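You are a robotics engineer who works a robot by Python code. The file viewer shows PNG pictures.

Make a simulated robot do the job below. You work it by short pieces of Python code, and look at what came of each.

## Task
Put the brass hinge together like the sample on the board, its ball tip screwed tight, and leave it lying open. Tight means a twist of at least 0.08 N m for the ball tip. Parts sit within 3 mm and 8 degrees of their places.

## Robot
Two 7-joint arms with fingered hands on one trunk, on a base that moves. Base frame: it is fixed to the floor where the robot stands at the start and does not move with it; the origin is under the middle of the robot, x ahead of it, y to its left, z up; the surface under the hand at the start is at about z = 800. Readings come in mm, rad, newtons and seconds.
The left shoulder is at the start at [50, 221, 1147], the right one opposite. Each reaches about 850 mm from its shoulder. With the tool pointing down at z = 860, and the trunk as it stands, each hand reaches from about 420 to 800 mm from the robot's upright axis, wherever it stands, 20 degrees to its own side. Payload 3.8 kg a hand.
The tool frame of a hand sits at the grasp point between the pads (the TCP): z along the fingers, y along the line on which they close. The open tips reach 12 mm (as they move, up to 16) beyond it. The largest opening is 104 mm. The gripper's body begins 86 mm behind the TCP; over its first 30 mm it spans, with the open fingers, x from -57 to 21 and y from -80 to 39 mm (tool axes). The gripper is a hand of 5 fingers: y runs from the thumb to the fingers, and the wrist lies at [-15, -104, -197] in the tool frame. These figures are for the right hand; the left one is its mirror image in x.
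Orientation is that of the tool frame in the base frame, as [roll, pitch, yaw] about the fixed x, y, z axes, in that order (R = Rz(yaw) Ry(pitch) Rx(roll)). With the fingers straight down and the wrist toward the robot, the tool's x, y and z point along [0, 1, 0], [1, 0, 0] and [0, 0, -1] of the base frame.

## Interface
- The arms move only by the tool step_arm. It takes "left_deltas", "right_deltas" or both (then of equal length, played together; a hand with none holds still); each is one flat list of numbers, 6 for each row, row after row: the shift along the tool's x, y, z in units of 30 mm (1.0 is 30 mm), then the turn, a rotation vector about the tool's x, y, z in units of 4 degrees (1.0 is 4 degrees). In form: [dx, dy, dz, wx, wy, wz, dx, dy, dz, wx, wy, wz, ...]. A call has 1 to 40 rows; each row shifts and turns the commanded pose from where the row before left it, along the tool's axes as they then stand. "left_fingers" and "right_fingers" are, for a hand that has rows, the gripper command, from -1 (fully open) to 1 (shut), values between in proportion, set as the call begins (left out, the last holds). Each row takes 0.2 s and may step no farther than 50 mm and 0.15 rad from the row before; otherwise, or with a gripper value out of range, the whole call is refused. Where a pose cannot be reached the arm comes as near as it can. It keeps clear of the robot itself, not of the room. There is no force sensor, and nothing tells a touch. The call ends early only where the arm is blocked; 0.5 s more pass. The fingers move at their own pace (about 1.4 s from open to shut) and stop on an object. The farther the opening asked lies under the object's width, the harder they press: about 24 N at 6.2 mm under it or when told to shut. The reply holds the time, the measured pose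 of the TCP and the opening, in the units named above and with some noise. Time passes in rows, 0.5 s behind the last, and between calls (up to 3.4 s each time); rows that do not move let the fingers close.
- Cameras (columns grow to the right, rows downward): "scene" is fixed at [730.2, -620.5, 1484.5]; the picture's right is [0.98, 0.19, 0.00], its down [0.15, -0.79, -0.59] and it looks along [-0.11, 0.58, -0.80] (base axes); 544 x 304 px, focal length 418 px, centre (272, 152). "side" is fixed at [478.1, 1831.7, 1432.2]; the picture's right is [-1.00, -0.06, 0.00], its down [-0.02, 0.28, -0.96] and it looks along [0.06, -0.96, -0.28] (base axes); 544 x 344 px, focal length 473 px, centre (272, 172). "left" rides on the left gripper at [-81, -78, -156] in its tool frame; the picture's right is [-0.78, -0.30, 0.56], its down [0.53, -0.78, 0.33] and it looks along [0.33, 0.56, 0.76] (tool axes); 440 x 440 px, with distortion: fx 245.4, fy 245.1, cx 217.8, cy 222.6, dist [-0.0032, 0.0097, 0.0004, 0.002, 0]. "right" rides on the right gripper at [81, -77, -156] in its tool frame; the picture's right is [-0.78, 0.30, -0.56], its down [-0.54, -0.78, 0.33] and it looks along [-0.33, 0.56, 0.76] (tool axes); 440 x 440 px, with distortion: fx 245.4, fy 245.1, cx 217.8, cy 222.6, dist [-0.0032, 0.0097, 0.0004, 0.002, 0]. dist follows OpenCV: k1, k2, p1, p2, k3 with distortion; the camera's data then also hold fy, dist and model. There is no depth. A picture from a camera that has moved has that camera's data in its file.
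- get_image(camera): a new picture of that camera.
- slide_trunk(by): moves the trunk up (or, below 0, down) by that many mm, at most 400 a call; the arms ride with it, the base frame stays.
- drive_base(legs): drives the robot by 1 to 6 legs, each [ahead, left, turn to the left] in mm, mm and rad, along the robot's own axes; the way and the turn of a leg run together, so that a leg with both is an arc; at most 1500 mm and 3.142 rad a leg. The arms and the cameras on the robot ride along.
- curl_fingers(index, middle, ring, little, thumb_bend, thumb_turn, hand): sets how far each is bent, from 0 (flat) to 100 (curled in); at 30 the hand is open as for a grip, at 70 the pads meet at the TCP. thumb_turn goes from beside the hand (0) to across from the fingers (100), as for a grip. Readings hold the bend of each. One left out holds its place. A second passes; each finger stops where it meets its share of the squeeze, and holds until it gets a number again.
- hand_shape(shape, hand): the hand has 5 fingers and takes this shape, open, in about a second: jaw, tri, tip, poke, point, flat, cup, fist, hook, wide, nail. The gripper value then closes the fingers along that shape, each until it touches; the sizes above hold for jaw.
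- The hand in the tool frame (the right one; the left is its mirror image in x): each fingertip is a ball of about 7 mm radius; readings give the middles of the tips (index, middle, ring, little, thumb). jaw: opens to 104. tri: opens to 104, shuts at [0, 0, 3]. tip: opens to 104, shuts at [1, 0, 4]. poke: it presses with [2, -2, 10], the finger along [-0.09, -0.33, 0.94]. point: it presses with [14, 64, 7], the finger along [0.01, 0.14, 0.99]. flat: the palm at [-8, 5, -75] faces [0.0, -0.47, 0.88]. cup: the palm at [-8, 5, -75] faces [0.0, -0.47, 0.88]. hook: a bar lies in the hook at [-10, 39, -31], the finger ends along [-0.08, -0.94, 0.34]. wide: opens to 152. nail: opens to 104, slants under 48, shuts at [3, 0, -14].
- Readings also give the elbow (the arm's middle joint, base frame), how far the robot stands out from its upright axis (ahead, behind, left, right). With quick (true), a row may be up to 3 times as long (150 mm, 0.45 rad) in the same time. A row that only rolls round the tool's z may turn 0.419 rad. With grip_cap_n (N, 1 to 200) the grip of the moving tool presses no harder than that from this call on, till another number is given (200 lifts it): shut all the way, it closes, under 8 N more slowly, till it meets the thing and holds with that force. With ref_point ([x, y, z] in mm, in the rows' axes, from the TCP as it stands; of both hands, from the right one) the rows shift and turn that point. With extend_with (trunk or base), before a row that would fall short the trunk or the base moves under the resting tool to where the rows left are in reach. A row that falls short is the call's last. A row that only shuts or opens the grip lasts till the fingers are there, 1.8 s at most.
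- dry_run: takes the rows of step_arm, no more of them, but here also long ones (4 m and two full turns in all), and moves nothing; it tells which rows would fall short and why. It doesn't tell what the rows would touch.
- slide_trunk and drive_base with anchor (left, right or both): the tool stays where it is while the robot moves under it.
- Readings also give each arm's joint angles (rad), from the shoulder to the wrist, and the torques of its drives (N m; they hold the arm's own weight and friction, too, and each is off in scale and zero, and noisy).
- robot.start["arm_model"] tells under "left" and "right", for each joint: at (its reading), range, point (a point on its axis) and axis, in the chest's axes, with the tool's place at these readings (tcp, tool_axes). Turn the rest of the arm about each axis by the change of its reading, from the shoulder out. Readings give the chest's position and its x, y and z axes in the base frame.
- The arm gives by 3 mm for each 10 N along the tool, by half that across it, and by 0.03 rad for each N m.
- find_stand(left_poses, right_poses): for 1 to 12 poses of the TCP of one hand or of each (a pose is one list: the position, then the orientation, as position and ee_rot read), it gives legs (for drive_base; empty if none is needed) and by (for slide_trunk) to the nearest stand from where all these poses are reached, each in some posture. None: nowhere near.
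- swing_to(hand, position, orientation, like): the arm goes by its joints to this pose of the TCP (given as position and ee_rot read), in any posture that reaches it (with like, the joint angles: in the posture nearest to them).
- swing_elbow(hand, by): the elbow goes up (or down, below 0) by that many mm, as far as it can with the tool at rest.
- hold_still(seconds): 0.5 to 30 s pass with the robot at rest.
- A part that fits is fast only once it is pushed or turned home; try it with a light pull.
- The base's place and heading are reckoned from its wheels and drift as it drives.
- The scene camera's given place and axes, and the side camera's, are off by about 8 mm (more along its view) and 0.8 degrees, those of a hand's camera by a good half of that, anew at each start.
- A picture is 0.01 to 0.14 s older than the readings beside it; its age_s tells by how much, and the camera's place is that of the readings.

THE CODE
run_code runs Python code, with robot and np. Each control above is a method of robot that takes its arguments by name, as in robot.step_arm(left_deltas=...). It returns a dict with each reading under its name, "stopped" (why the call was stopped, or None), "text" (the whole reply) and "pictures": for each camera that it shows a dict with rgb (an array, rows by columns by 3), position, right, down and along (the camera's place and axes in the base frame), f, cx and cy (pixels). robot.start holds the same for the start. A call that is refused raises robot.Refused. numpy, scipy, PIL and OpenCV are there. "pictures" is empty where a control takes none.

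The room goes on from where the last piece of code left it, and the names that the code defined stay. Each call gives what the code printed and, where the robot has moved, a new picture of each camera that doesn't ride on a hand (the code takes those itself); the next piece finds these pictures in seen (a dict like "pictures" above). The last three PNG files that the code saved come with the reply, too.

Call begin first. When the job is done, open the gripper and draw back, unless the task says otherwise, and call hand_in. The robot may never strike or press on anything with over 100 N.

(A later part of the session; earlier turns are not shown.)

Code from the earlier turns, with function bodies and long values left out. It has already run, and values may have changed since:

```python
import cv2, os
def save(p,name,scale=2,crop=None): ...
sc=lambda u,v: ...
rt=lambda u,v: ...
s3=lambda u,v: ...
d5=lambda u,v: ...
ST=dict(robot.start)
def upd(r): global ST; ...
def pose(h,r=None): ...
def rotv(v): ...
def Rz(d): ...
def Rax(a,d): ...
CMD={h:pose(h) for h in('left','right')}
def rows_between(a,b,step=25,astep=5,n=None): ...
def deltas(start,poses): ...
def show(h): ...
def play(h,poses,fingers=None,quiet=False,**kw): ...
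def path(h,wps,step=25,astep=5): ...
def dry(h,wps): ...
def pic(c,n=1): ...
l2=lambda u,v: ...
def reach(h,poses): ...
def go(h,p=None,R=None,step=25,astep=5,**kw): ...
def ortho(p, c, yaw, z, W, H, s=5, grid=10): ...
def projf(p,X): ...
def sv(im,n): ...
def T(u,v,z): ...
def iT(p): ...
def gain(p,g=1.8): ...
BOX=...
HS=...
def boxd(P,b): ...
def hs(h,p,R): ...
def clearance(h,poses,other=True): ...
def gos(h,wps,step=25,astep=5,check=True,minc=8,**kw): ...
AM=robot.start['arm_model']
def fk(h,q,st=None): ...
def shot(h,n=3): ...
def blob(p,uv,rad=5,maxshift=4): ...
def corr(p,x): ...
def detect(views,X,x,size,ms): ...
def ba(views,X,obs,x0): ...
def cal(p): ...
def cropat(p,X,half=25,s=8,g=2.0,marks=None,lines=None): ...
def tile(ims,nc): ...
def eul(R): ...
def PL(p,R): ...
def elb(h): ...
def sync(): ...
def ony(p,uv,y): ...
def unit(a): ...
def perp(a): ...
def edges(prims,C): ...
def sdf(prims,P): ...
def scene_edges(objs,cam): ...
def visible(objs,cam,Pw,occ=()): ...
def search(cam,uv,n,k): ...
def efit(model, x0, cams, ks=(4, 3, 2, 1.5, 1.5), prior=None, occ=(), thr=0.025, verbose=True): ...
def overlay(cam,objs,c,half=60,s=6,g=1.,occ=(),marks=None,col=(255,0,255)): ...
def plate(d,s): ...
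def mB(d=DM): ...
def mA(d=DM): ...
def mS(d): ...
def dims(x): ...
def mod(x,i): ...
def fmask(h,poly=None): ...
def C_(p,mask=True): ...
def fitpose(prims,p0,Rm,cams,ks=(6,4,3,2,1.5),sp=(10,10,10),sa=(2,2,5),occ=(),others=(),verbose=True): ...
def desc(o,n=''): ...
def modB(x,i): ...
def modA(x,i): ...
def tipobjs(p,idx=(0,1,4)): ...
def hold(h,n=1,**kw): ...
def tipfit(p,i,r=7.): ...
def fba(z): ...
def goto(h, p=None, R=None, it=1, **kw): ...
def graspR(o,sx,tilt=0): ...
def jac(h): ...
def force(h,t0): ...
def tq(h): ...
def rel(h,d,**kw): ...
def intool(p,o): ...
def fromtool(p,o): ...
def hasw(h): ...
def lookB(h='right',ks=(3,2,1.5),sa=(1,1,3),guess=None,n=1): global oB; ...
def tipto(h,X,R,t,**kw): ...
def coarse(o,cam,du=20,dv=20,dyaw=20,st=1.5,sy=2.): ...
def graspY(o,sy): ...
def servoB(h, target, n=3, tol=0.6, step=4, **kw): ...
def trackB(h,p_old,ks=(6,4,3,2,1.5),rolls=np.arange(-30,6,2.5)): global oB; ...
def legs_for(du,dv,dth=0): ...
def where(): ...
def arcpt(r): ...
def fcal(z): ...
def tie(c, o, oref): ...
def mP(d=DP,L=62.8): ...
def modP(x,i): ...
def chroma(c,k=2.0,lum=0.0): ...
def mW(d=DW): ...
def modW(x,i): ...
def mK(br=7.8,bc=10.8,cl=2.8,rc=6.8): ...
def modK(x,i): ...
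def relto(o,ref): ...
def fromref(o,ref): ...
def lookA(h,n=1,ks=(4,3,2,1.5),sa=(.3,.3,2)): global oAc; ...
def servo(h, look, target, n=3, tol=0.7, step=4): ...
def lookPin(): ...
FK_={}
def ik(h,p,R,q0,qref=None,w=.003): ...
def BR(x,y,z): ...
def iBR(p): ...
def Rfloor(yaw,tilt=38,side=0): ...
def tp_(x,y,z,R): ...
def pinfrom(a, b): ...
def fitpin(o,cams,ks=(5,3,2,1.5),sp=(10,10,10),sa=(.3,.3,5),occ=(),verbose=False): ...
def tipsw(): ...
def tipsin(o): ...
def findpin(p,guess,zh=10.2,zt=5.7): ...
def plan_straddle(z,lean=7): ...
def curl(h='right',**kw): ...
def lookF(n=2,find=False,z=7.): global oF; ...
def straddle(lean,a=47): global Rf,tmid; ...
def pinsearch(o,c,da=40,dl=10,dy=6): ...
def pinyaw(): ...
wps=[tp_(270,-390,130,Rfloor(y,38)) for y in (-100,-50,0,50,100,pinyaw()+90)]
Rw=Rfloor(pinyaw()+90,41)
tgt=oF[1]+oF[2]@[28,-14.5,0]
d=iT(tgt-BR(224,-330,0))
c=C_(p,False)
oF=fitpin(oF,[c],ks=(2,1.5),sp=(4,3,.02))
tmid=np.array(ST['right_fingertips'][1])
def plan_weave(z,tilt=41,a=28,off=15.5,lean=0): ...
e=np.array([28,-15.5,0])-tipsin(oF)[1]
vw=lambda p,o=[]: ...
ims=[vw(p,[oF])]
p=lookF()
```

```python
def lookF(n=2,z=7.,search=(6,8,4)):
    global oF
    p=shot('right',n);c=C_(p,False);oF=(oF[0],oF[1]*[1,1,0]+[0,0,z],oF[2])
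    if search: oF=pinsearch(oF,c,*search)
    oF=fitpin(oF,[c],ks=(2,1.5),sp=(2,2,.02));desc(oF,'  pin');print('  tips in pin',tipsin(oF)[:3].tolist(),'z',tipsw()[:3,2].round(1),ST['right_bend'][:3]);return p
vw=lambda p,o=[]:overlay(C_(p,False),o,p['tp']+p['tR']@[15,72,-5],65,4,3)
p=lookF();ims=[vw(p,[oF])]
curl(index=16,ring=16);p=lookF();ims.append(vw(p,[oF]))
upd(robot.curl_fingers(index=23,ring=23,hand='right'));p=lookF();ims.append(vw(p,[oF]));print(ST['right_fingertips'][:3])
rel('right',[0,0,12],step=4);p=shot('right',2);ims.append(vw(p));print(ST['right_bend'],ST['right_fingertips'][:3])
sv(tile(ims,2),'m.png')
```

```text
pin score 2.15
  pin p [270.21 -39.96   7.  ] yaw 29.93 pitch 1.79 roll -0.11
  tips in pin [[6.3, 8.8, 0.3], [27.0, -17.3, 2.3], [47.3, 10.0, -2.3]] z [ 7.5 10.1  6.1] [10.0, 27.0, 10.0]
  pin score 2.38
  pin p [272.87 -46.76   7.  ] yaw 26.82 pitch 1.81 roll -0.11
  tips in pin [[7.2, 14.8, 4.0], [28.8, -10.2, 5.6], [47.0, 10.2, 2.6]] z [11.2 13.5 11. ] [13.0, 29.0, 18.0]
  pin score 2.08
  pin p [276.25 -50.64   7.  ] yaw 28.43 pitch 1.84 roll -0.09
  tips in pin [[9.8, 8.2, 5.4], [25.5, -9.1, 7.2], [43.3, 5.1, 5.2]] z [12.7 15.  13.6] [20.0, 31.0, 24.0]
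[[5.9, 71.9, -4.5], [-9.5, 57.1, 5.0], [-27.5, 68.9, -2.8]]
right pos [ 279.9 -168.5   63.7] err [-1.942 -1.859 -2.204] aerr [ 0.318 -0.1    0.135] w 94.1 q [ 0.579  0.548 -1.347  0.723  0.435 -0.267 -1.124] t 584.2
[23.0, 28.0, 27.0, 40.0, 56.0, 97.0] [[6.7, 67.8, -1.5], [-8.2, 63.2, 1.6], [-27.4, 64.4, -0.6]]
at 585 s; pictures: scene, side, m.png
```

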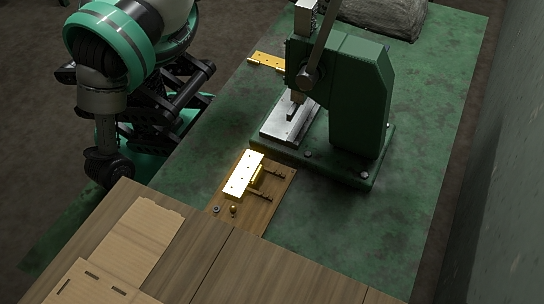

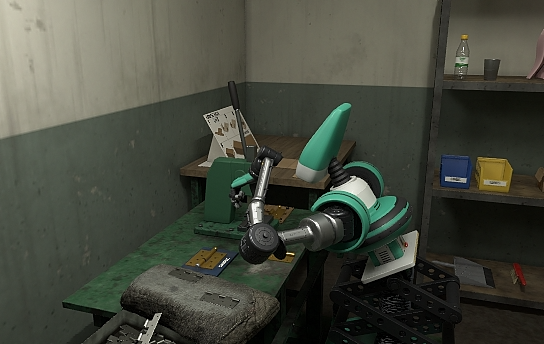

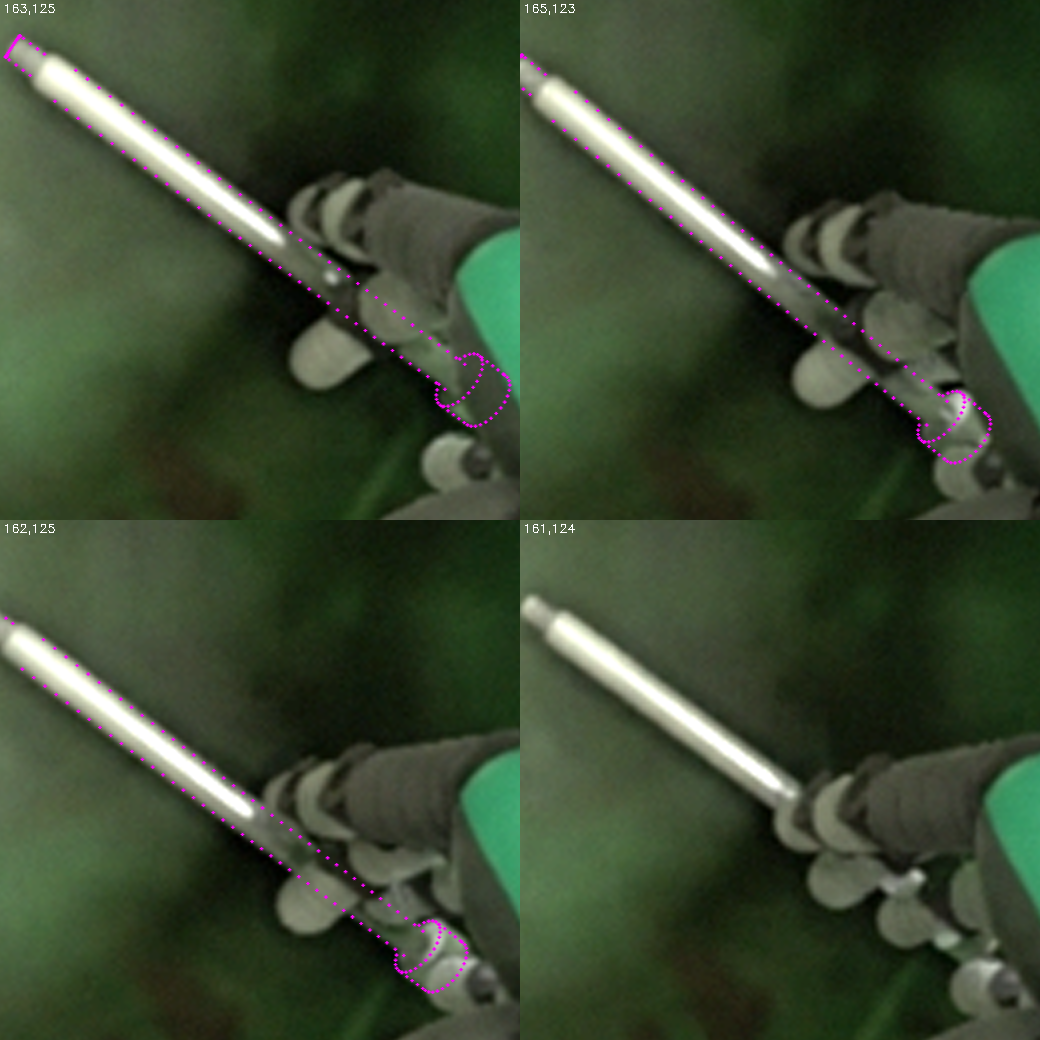

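```python
import inspect
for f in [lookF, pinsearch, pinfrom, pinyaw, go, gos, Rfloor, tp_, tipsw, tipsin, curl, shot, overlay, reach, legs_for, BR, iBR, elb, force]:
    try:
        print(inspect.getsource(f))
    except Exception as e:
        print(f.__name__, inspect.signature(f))
print(list(ST.keys()))
```

```text
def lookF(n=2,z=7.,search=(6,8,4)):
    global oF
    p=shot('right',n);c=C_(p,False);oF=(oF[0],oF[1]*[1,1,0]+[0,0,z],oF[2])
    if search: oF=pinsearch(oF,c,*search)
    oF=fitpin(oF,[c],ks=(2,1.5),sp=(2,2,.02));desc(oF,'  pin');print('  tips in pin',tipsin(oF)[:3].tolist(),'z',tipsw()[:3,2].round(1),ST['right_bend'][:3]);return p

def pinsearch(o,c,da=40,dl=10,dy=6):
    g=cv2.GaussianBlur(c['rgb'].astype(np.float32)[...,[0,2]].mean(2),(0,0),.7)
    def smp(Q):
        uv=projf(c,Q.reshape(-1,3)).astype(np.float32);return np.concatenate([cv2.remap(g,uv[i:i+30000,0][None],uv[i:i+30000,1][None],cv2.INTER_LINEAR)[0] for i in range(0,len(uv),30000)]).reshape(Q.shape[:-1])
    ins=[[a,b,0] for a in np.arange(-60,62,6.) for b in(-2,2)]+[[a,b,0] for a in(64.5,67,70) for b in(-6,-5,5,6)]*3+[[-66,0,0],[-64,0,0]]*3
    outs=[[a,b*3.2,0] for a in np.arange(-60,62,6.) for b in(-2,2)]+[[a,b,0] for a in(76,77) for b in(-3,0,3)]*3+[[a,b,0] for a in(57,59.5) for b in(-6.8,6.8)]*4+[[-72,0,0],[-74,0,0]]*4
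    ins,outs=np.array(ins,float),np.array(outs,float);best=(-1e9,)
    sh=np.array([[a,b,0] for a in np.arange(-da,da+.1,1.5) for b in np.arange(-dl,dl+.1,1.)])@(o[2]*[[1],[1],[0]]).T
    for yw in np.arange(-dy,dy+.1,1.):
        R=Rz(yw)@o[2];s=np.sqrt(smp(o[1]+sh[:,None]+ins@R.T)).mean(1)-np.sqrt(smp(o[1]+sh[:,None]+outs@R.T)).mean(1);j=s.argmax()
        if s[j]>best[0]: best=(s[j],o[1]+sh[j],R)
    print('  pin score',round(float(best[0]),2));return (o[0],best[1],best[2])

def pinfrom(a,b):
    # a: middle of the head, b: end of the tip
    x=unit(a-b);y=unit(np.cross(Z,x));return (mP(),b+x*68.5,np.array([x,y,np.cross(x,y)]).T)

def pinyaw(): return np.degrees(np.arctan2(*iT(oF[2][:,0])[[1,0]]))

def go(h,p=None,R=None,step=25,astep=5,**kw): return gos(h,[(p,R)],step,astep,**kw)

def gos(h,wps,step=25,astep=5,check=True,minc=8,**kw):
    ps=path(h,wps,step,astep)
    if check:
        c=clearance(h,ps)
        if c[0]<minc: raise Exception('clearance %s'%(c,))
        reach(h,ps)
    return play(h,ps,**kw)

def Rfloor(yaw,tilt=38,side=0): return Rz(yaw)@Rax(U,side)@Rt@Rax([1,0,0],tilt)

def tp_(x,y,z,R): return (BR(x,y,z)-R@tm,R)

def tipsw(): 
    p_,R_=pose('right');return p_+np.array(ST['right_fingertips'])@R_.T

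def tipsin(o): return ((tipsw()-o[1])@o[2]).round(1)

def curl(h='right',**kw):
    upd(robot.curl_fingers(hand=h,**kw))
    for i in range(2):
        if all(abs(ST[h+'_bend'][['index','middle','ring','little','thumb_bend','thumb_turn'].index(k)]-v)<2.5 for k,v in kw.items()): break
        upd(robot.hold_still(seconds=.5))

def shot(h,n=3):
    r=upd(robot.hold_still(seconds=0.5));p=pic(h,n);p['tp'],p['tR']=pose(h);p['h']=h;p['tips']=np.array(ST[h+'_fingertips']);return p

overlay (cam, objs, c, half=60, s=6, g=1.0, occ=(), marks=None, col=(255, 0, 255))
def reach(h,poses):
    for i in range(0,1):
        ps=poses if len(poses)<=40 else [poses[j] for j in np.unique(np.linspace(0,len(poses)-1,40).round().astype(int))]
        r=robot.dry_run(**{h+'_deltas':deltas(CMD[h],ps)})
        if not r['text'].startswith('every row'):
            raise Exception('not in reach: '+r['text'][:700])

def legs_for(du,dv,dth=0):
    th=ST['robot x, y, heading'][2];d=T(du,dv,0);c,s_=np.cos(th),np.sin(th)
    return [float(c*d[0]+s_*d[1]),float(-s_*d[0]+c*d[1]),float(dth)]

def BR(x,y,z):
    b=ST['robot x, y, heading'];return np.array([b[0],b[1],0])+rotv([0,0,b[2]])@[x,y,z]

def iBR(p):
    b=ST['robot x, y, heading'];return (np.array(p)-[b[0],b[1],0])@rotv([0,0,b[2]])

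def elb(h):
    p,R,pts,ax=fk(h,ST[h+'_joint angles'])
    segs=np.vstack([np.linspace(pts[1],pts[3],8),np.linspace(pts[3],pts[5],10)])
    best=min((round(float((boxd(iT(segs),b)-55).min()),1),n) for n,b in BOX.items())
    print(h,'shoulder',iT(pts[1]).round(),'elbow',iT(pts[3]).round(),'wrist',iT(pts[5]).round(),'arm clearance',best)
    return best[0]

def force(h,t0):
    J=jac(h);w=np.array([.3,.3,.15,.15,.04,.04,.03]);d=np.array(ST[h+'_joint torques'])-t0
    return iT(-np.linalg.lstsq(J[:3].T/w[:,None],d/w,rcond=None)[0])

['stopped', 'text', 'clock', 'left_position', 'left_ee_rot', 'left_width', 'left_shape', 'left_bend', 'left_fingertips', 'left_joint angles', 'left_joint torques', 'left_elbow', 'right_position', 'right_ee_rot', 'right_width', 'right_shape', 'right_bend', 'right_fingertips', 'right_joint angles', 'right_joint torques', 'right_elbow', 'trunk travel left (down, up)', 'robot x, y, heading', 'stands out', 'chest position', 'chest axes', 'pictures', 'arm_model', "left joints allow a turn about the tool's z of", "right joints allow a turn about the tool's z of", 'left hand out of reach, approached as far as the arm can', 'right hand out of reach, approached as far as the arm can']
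at 585 s; pictures: none, as the robot has not moved
```

```python
print(ST['text'])
p=shot('right',3)
from PIL import Image
Image.fromarray(gain(p['rgb'],2.2)).resize((880,880),Image.BICUBIC).save('a.png')
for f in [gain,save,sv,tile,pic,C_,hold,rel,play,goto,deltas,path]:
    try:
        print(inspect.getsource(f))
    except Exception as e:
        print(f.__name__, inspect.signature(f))
```

```text
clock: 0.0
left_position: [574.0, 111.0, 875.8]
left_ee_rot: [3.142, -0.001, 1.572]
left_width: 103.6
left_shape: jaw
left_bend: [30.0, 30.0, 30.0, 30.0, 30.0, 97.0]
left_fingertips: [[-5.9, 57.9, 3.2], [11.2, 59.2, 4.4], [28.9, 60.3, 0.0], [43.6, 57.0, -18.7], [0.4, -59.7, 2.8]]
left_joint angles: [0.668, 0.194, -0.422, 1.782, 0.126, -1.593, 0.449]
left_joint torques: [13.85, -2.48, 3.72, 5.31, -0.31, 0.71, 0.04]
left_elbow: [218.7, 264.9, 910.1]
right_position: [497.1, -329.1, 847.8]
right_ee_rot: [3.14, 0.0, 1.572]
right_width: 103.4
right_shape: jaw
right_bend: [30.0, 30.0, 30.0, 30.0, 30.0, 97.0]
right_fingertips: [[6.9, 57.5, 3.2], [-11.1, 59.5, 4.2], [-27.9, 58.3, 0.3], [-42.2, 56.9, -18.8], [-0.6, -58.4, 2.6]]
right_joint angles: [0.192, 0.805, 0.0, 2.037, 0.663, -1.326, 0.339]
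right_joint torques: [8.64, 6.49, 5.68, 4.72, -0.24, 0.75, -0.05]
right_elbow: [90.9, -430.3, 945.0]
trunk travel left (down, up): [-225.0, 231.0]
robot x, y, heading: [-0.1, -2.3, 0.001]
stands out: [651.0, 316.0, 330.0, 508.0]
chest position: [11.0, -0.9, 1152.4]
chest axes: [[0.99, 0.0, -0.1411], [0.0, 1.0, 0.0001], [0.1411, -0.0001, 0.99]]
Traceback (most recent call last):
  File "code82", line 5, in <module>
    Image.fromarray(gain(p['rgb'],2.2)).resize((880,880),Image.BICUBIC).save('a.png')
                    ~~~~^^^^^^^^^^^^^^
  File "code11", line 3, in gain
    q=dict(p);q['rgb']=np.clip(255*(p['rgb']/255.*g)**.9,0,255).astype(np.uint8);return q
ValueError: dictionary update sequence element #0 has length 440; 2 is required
at 585 s; pictures: scene, side
```

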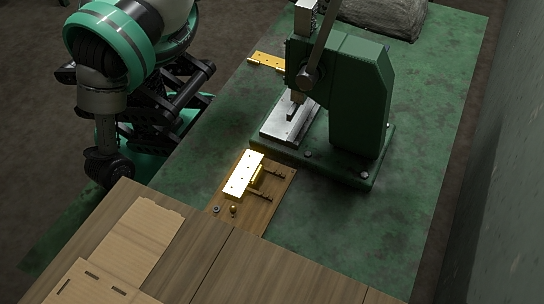

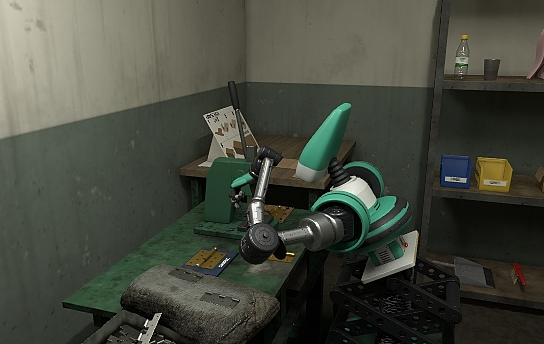

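```python
Image.fromarray(gain(p,2.2)['rgb']).resize((880,880),Image.BICUBIC).save('a.png')
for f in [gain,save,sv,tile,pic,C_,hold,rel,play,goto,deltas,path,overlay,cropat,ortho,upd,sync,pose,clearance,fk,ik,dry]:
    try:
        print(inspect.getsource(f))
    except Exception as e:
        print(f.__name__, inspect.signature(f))
for k in ST:
    if k not in('text','pictures','arm_model'): print(k,ST[k])
```

```text
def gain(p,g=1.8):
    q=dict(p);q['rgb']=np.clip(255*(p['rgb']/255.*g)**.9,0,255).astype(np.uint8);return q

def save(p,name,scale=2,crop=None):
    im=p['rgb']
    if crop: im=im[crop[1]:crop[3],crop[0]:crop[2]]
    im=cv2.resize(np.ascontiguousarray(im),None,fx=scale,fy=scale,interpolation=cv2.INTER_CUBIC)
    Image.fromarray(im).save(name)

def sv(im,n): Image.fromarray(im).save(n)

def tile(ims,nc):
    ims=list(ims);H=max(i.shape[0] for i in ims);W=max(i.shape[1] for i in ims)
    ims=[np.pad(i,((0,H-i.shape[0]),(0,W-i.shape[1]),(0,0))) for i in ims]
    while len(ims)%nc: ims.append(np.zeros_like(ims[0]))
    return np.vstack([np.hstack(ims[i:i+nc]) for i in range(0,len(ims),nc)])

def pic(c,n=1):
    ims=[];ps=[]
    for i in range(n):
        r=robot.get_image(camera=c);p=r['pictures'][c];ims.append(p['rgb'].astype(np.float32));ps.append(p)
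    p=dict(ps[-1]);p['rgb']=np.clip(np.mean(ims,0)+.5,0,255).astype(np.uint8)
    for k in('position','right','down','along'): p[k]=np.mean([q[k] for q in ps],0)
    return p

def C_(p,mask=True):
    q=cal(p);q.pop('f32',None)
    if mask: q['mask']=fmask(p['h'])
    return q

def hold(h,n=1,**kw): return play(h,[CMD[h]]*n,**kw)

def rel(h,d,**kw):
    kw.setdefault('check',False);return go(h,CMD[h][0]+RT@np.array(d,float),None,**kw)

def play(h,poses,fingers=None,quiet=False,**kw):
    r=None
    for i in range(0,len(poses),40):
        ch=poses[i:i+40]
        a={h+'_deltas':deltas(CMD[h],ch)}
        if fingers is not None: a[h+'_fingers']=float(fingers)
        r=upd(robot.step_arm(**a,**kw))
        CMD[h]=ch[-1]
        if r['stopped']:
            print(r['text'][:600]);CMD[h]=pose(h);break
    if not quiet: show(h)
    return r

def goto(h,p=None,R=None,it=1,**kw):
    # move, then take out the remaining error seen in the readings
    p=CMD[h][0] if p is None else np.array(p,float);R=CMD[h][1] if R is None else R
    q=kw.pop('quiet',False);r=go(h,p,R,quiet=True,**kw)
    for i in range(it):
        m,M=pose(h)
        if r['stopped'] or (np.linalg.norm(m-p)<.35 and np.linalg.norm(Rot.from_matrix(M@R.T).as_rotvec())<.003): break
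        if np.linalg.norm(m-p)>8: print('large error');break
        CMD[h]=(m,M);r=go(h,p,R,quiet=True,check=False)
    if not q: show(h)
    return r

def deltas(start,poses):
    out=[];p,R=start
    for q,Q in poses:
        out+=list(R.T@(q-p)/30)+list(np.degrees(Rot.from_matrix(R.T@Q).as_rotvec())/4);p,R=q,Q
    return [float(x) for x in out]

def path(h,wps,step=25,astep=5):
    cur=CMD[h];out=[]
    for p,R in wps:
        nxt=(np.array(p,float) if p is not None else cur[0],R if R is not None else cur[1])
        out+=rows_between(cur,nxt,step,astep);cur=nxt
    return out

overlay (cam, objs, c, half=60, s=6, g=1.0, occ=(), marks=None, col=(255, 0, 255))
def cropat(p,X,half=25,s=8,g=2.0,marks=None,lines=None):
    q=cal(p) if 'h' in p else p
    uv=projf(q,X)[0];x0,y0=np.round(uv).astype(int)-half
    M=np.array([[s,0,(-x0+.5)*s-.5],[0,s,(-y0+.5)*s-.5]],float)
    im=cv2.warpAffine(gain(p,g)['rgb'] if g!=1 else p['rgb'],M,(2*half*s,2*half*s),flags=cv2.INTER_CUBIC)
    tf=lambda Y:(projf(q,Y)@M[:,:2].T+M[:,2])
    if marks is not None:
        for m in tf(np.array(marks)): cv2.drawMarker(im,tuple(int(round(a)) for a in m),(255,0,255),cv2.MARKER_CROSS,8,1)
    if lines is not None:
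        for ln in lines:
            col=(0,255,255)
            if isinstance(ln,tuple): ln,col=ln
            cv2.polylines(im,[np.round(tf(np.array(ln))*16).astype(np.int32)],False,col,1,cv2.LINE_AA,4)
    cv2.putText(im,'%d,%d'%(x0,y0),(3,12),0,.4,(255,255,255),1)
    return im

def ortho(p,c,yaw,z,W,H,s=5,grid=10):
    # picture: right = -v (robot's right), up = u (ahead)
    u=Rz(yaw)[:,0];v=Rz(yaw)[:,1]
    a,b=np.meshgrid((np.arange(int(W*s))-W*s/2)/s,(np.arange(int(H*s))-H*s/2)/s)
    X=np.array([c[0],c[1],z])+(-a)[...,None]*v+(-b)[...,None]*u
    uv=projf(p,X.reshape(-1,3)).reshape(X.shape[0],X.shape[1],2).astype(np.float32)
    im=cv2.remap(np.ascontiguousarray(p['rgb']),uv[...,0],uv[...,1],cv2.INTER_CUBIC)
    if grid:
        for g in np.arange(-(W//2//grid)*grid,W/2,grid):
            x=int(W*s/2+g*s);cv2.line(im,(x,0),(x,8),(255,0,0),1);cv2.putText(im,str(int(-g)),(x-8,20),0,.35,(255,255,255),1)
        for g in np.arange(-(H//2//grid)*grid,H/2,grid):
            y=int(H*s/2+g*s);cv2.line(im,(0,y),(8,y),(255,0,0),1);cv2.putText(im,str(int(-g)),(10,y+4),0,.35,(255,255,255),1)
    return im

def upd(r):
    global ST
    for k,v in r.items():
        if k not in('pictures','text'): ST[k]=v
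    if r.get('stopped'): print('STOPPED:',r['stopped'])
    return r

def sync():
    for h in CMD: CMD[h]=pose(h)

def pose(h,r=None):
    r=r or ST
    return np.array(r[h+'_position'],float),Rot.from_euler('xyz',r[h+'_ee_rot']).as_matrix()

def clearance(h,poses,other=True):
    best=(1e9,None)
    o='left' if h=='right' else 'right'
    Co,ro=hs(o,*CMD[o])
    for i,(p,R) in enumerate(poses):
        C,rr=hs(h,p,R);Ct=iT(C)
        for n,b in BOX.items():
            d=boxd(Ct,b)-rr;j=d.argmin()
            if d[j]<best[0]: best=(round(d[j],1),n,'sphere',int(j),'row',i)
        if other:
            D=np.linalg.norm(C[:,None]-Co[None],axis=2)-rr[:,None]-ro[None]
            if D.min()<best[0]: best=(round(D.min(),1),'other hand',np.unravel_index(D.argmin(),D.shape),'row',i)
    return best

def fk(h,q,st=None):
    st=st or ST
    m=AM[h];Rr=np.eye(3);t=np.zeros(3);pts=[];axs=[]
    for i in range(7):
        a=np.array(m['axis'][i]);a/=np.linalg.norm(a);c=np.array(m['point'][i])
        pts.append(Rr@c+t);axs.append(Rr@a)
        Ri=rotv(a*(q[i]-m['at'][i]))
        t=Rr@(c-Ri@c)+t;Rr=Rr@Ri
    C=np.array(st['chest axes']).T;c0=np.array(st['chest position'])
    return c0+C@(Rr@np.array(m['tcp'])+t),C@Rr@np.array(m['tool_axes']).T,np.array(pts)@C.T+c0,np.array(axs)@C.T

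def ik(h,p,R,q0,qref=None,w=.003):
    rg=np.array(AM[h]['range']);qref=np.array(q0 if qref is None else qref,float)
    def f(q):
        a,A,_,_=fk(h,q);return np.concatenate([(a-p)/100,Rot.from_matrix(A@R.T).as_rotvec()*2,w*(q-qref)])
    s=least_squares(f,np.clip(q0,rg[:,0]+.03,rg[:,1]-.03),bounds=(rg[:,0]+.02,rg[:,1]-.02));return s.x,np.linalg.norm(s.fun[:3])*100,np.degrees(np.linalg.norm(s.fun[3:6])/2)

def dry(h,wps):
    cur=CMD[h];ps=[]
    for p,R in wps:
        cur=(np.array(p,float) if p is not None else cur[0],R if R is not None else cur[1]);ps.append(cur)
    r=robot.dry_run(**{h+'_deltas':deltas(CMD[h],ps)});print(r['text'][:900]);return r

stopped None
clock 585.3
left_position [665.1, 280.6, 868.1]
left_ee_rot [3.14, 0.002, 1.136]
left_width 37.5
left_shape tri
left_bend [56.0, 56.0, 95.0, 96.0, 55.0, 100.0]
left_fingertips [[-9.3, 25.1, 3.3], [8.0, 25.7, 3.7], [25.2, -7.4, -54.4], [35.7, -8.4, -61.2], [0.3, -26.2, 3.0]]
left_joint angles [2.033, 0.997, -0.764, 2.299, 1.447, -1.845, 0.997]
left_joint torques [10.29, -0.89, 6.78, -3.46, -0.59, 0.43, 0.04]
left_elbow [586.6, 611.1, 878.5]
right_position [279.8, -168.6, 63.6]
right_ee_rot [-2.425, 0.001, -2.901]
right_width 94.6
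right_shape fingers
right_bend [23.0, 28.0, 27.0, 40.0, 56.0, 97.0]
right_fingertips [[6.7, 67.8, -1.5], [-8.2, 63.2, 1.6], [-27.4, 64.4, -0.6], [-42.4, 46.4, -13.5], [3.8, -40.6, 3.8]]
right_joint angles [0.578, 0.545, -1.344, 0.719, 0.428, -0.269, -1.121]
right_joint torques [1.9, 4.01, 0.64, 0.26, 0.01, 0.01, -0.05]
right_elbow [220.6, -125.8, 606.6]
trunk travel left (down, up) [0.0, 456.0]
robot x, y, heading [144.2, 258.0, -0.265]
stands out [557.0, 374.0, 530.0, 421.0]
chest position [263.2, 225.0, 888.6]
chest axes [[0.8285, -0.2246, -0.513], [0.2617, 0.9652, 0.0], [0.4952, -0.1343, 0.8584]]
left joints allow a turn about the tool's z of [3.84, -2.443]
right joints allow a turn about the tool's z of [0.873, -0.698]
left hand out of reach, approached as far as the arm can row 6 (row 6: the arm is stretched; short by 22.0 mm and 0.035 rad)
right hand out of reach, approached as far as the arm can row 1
at 585 s; pictures: a.png
```

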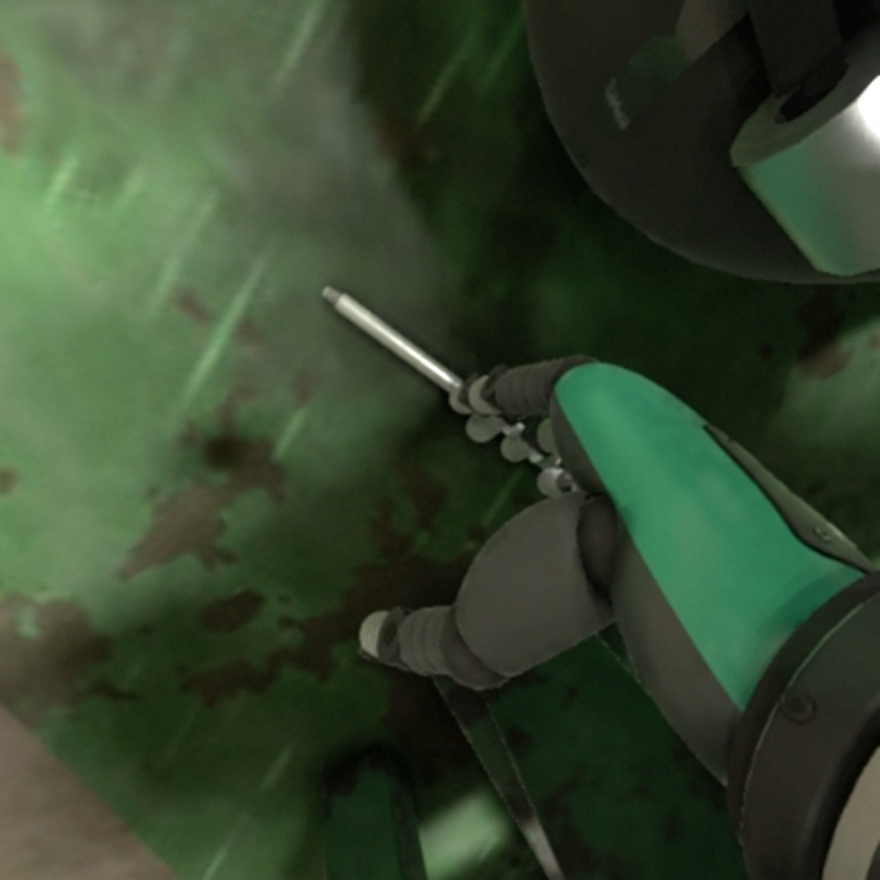

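```python
print(type(FK_))
try:
    for k in sorted(FK_): print(k,np.array(FK_[k]).round(1).tolist())
except Exception as e: print(e,FK_)
print(np.array(AM['right']['range']).round(2).tolist())
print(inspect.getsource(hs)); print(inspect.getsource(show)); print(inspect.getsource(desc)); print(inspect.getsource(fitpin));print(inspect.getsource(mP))
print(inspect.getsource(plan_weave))
for k,v in BOX.items(): print(k,v)
p=lookF(search=(10,10,6))
sv(overlay(C_(p,False),[oF],oF[1],110,4,2.2),'a.png')
```

```text
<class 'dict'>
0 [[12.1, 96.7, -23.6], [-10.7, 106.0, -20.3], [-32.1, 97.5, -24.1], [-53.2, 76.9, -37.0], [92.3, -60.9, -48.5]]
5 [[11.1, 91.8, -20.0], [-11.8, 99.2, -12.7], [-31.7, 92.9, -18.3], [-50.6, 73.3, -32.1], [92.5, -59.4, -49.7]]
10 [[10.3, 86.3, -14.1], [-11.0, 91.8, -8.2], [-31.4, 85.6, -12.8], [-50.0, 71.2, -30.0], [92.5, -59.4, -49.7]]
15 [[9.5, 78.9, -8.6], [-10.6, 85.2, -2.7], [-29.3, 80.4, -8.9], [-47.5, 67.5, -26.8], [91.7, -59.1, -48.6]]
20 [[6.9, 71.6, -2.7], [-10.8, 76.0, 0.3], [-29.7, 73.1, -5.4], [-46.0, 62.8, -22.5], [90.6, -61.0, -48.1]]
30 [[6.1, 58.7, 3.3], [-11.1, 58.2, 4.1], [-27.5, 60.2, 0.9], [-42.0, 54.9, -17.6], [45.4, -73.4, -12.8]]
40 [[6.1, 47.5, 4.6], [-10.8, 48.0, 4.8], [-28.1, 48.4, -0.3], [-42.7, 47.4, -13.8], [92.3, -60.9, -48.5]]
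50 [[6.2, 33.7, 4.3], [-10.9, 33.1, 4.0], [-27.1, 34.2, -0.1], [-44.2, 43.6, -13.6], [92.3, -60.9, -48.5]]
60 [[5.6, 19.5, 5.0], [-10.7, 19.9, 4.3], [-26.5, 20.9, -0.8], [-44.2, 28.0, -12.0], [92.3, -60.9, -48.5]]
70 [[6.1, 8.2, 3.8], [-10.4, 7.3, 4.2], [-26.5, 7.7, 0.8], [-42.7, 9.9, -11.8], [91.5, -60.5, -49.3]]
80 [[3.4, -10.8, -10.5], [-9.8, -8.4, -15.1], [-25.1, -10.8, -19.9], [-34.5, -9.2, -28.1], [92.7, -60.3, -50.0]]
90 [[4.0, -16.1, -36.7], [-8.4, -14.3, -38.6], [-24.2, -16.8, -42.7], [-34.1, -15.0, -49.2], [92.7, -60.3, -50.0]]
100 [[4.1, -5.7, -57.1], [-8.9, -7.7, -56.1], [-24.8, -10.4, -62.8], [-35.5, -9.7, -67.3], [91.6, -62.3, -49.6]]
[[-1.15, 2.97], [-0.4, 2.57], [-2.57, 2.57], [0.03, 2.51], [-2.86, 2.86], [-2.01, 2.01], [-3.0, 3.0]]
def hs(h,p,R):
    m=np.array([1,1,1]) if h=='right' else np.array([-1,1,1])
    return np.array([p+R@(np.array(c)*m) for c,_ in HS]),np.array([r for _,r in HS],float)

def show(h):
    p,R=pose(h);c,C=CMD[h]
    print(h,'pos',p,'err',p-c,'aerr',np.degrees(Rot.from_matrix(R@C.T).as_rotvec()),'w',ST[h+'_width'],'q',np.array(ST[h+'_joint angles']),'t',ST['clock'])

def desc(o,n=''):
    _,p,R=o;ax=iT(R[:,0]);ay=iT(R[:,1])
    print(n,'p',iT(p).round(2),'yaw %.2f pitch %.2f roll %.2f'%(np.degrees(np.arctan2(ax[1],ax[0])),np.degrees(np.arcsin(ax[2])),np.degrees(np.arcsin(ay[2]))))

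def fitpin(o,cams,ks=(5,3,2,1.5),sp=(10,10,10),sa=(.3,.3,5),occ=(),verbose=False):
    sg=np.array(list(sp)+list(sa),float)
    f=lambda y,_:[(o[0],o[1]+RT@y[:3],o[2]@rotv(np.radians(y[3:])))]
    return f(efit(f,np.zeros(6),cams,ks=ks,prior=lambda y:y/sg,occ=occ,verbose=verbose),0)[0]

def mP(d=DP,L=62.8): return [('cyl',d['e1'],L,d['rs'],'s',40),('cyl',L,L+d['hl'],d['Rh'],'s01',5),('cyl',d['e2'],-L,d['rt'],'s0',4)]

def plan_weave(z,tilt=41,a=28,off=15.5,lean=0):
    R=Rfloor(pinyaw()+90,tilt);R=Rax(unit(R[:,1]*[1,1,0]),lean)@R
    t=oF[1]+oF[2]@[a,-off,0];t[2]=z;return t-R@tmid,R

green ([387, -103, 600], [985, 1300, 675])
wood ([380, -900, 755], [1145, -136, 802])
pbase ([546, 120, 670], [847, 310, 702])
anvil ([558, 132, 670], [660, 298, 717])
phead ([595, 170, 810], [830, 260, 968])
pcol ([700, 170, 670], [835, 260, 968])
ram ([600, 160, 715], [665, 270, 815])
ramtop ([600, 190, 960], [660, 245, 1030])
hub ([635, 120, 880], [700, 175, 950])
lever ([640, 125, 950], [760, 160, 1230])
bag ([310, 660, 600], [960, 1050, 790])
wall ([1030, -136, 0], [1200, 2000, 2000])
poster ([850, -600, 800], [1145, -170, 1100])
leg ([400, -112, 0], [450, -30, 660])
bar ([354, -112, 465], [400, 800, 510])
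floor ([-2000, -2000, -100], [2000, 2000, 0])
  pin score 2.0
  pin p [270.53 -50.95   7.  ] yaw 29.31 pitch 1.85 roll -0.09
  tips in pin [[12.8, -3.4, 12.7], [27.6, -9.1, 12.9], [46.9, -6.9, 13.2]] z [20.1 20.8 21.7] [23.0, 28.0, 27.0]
at 586 s; pictures: scene, side, a.png
```

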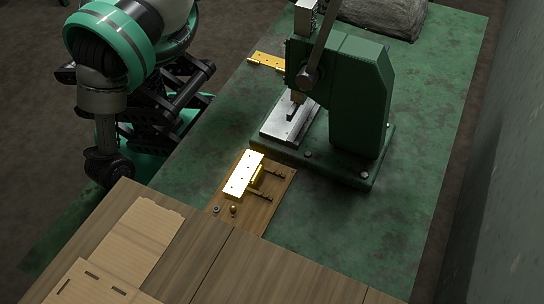

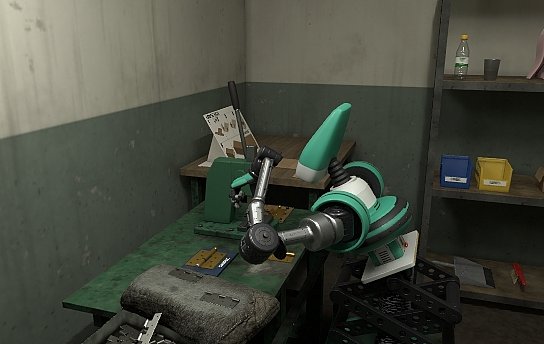

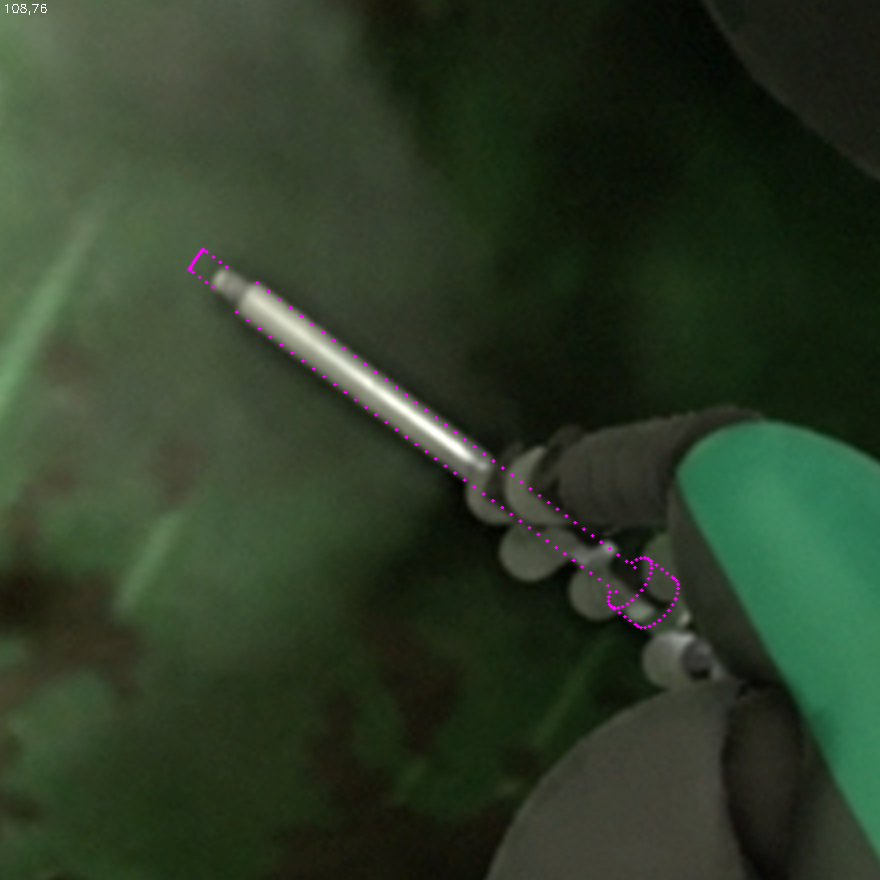

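```python
sync()
rel('right',[0,0,70])
curl(index=15,ring=15,middle=100,little=100,thumb_bend=45)
print(ST['right_bend'],ST['right_fingertips'])
oF=(oF[0],oF[1]+oF[2][:,0]*6,oF[2])
p=lookF(3,search=(12,10,6))
sv(tile([overlay(C_(p,False),[oF],oF[1],75,6,2.2),cv2.resize(gain(p,2.2)['rgb'],None,fx=2,fy=2,interpolation=cv2.INTER_CUBIC)],2),'a.png')
```

```text
right pos [ 280.8 -168.   132.4] err [ 1.   0.5 -1.1] aerr [ 0.236 -0.001  0.058] w 94.6 q [ 0.468  0.85  -1.237  1.278  0.278 -0.506 -0.977] t 586.9
[15.0, 83.0, 15.0, 82.0, 45.0, 97.0] [[8.3, 77.6, -6.9], [-9.4, -13.0, -23.8], [-30.2, 80.0, -8.2], [-30.9, -15.7, -27.8], [3.8, -40.6, 3.8]]
  pin score 3.34
  pin p [275.69 -48.72   7.  ] yaw 29.70 pitch 1.90 roll -0.10
  tips in pin [[9.1, 8.4, 79.2], [29.6, -45.3, 165.2], [47.6, 10.4, 77.4]] z [ 86.5 173.1  85.9] [15.0, 90.0, 15.0]
at 590 s; pictures: scene, side, a.png
```

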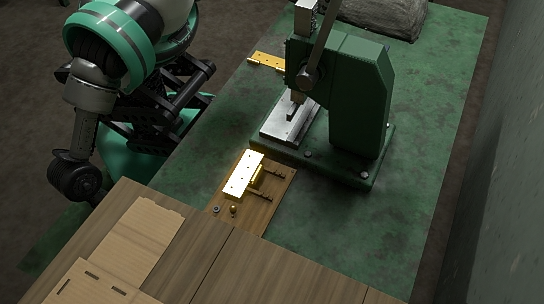

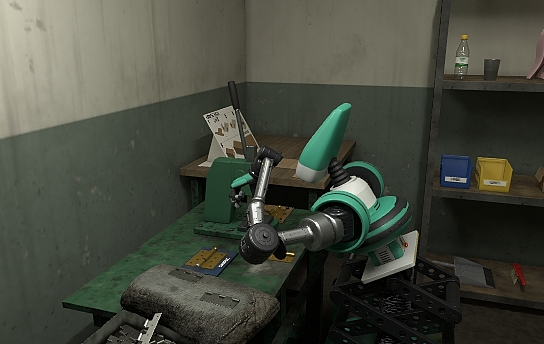

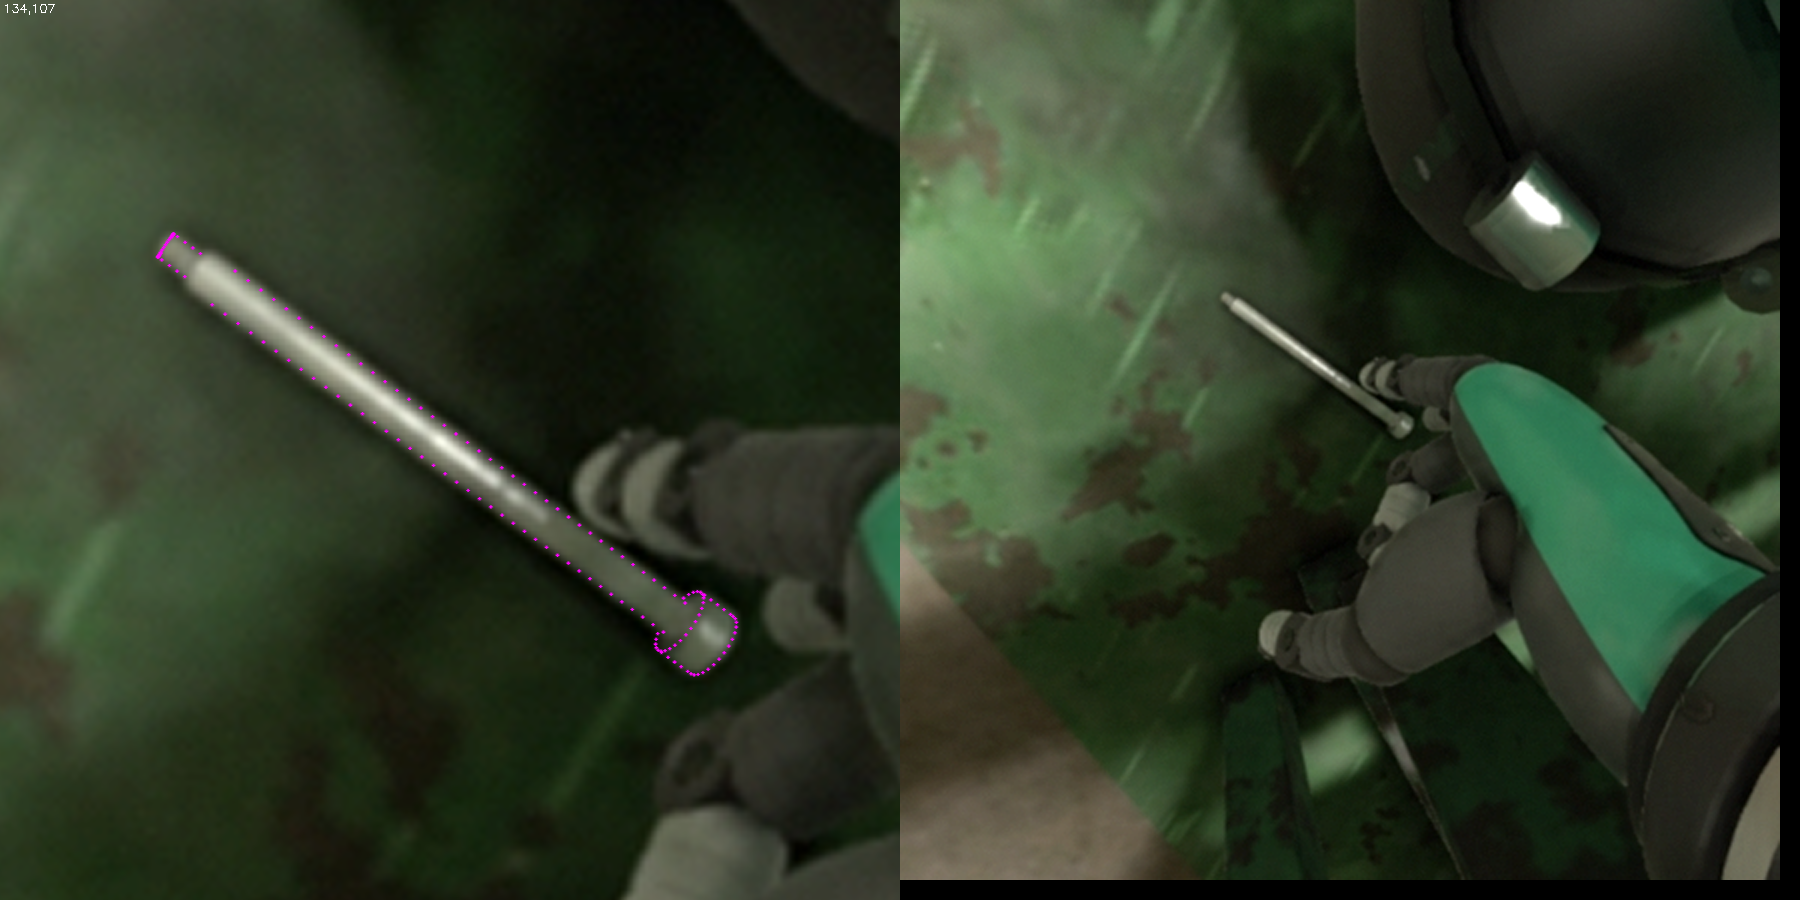

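```python
print(HS)
upd(robot.hold_still(seconds=.5));print(ST['right_bend'],ST['right_fingertips'])
tc=np.array([-10.5,79,-7.8])
com=oF[1]+oF[2][:,0]*14;com[2]=9;print(iT(com),iBR(com))
def armclear(q,h='right'):
    p,R,pts,ax=fk(h,q);segs=np.vstack([np.linspace(pts[1],pts[3],8),np.linspace(pts[3],pts[5],10)])
    return min((round(float((boxd(iT(segs),b)-50).min()),1),n) for n,b in BOX.items())
for sg in(1,-1):
    q=np.array(ST['right_joint angles'])
    for k in range(0,16):
        yw=119+sg*15*k;R=Rfloor(yw,40);p=com-R@tc
        q,e,ea=ik('right',p,R,q)
        C,rr=hs('right',p,R);cl=min((round(float((boxd(iT(C),b)-rr).min()),1),n) for n,b in BOX.items() if n!='floor')
        print(yw,q.round(2),round(e,1),round(ea,1),cl,armclear(q))
```

```text
[([-15, -104, -197], 52), ([81, -77, -156], 30), ([45, -85, -165], 20), ([-15, -65, -145], 48), ([-15, -25, -110], 42), ([-38, 10, -85], 22), ([2, 10, -85], 22), ([-40, 35, -55], 14), ([5, 35, -55], 14), ([0, -45, -60], 22)]
[15.0, 93.0, 15.0, 87.0, 53.0, 97.0] [[8.3, 77.6, -6.9], [-9.9, -17.9, -43.7], [-30.2, 80.0, -8.2], [-29.8, -19.8, -40.1], [3.8, -40.6, 3.8]]
[287.844 -41.783   9.   ] [ 216.383 -327.623    9.   ]
119 [ 0.66  0.49 -1.57  0.56  0.71 -0.15 -1.22] 0.0 0.0 (47.2, 'leg') (26.0, 'bar')
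134 [ 0.69  0.49 -1.66  0.56  0.63 -0.13 -1.32] 0.0 0.0 (44.0, 'leg') (21.2, 'bar')
149 [ 0.72  0.48 -1.73  0.57  0.53 -0.12 -1.42] 0.0 0.0 (41.9, 'leg') (17.5, 'bar')
164 [ 0.74  0.48 -1.8   0.59  0.42 -0.11 -1.51] 0.0 0.0 (34.0, 'leg') (14.8, 'bar')
179 [ 0.76  0.47 -1.85  0.6   0.31 -0.11 -1.61] 0.0 0.0 (28.9, 'leg') (13.1, 'bar')
194 [ 0.77  0.47 -1.91  0.62  0.19 -0.1  -1.71] 0.0 0.0 (28.0, 'leg') (12.1, 'bar')
209 [ 0.79  0.46 -1.97  0.63  0.08 -0.1  -1.81] 0.0 0.0 (16.6, 'leg') (11.8, 'bar')
224 [ 0.8   0.46 -2.03  0.64 -0.03 -0.1  -1.9 ] 0.0 0.0 (1.2, 'leg') (12.1, 'bar')
239 [ 0.82  0.45 -2.09  0.66 -0.13 -0.1  -2.  ] 0.0 0.0 (-8.8, 'leg') (12.2, 'bar')
254 [ 0.83  0.44 -2.16  0.66 -0.24 -0.11 -2.1 ] 0.0 0.0 (-12.5, 'leg') (12.3, 'bar')
269 [ 0.85  0.43 -2.24  0.67 -0.34 -0.11 -2.2 ] 0.0 0.0 (-7.0, 'leg') (12.4, 'bar')
284 [ 0.86  0.42 -2.31  0.67 -0.44 -0.11 -2.29] 0.0 0.0 (14.7, 'leg') (12.4, 'bar')
299 [ 0.88  0.4  -2.39  0.67 -0.53 -0.12 -2.39] 0.0 0.0 (39.4, 'leg') (11.9, 'bar')
314 [ 0.89  0.39 -2.48  0.67 -0.62 -0.12 -2.48] 0.0 0.0 (63.7, 'leg') (10.7, 'bar')
329 [ 0.9   0.37 -2.55  0.66 -0.66 -0.13 -2.64] 0.0 0.0 (78.4, 'leg') (10.3, 'bar')
344 [ 0.89  0.38 -2.55  0.65 -0.65 -0.12 -2.91] 0.0 0.0 (79.2, 'leg') (11.8, 'bar')
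119 [ 0.66  0.49 -1.57  0.56  0.71 -0.15 -1.22] 0.0 0.0 (47.2, 'leg') (26.0, 'bar')
104 [ 0.62  0.49 -1.47  0.55  0.76 -0.17 -1.1 ] 0.0 0.0 (51.3, 'leg') (31.7, 'bar')
89 [ 0.58  0.49 -1.36  0.56  0.79 -0.19 -0.96] 0.0 0.0 (56.0, 'leg') (38.0, 'bar')
74 [ 0.54  0.49 -1.25  0.56  0.8  -0.21 -0.8 ] 0.0 0.0 (60.9, 'leg') (44.6, 'bar')
59 [ 0.5   0.48 -1.14  0.58  0.79 -0.24 -0.63] 0.0 0.0 (65.9, 'leg') (51.3, 'bar')
44 [ 0.46  0.47 -1.03  0.59  0.78 -0.26 -0.45] 0.0 0.0 (70.4, 'leg') (57.8, 'bar')
29 [ 0.42  0.46 -0.93  0.6   0.76 -0.28 -0.26] 0.0 0.0 (74.2, 'leg') (64.0, 'bar')
14 [ 0.38  0.44 -0.82  0.62  0.74 -0.31 -0.07] 0.0 0.0 (77.1, 'leg') (69.5, 'bar')
-1 [ 0.35  0.41 -0.72  0.63  0.72 -0.33  0.12] 0.0 0.0 (78.8, 'leg') (74.2, 'bar')
-16 [ 0.32  0.38 -0.62  0.65  0.69 -0.35  0.31] 0.0 0.0 (79.2, 'leg') (77.9, 'bar')
-31 [ 0.3   0.35 -0.52  0.66  0.66 -0.37  0.5 ] 0.0 0.0 (78.4, 'leg') (80.5, 'bar')
-46 [ 0.28  0.31 -0.42  0.67  0.63 -0.38  0.69] 0.0 0.0 (63.7, 'leg') (78.4, 'leg')
-61 [ 0.27  0.28 -0.32  0.67  0.6  -0.4   0.88] 0.0 0.0 (39.4, 'leg') (75.2, 'leg')
-76 [ 0.27  0.24 -0.22  0.67  0.57 -0.41  1.07] 0.0 0.0 (14.7, 'leg') (71.2, 'leg')
-91 [ 0.27  0.2  -0.11  0.67  0.53 -0.42  1.26] 0.0 0.0 (-7.0, 'leg') (66.6, 'leg')
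-106 [ 0.28  0.16 -0.01  0.66  0.49 -0.43  1.45] 0.0 0.0 (-12.5, 'leg') (61.6, 'leg')
at 590 s; pictures: scene, side
```

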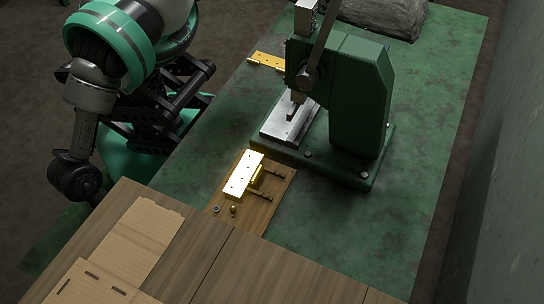

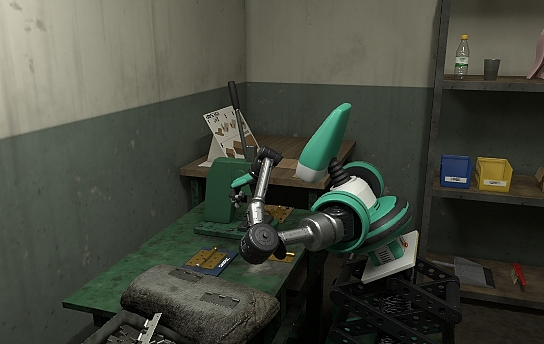

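```python
piv=oF[1]+oF[2][:,0]*-10;piv[2]=0
y0=pinyaw()+90-180-30;print(y0)
tnow=CMD['right'][0]+CMD['right'][1]@tc;print(iT(tnow))
mid=piv+T(-20,0,80)
wps=[(mid-Rfloor(119,40)@tc,Rfloor(119,40))]+[(mid-Rfloor(y,40)@tc,Rfloor(y,40)) for y in np.linspace(119,y0,12)[1:]]+[(piv+[0,0,50]-Rfloor(y0,40)@tc,Rfloor(y0,40))]
ps=path('right',wps,25,6);print(len(ps),clearance('right',ps))
dry('right',wps+[(piv+[0,0,9]-Rfloor(y,40)@tc,Rfloor(y,40)) for y in np.linspace(y0,y0+155,12)])
```

```text
-90.30066075245135
[291.969 -28.564  87.503]
49 (np.float64(11.4), 'leg', 'sphere', 1, 'row', 48)
right hand would fall short: row 9, 10, 11, 12, 13, 14, 15, 16, 17, 18, 19 (row 9: the arm would meet the robot's body; short by 15.0 mm and 0.227 rad; another posture of the arm reaches the last pose; with extend_with the robot looks for a place from which the rows are in reach)
right fingertips at the last pose, as now bent (base frame): [[231.0, -109.0, 9.0], [212.0, -159.0, 99.0], [262.0, -132.0, 9.0], [225.0, -175.0, 97.0], [171.0, -186.0, 78.0]]
at 590 s; pictures: scene, side
```

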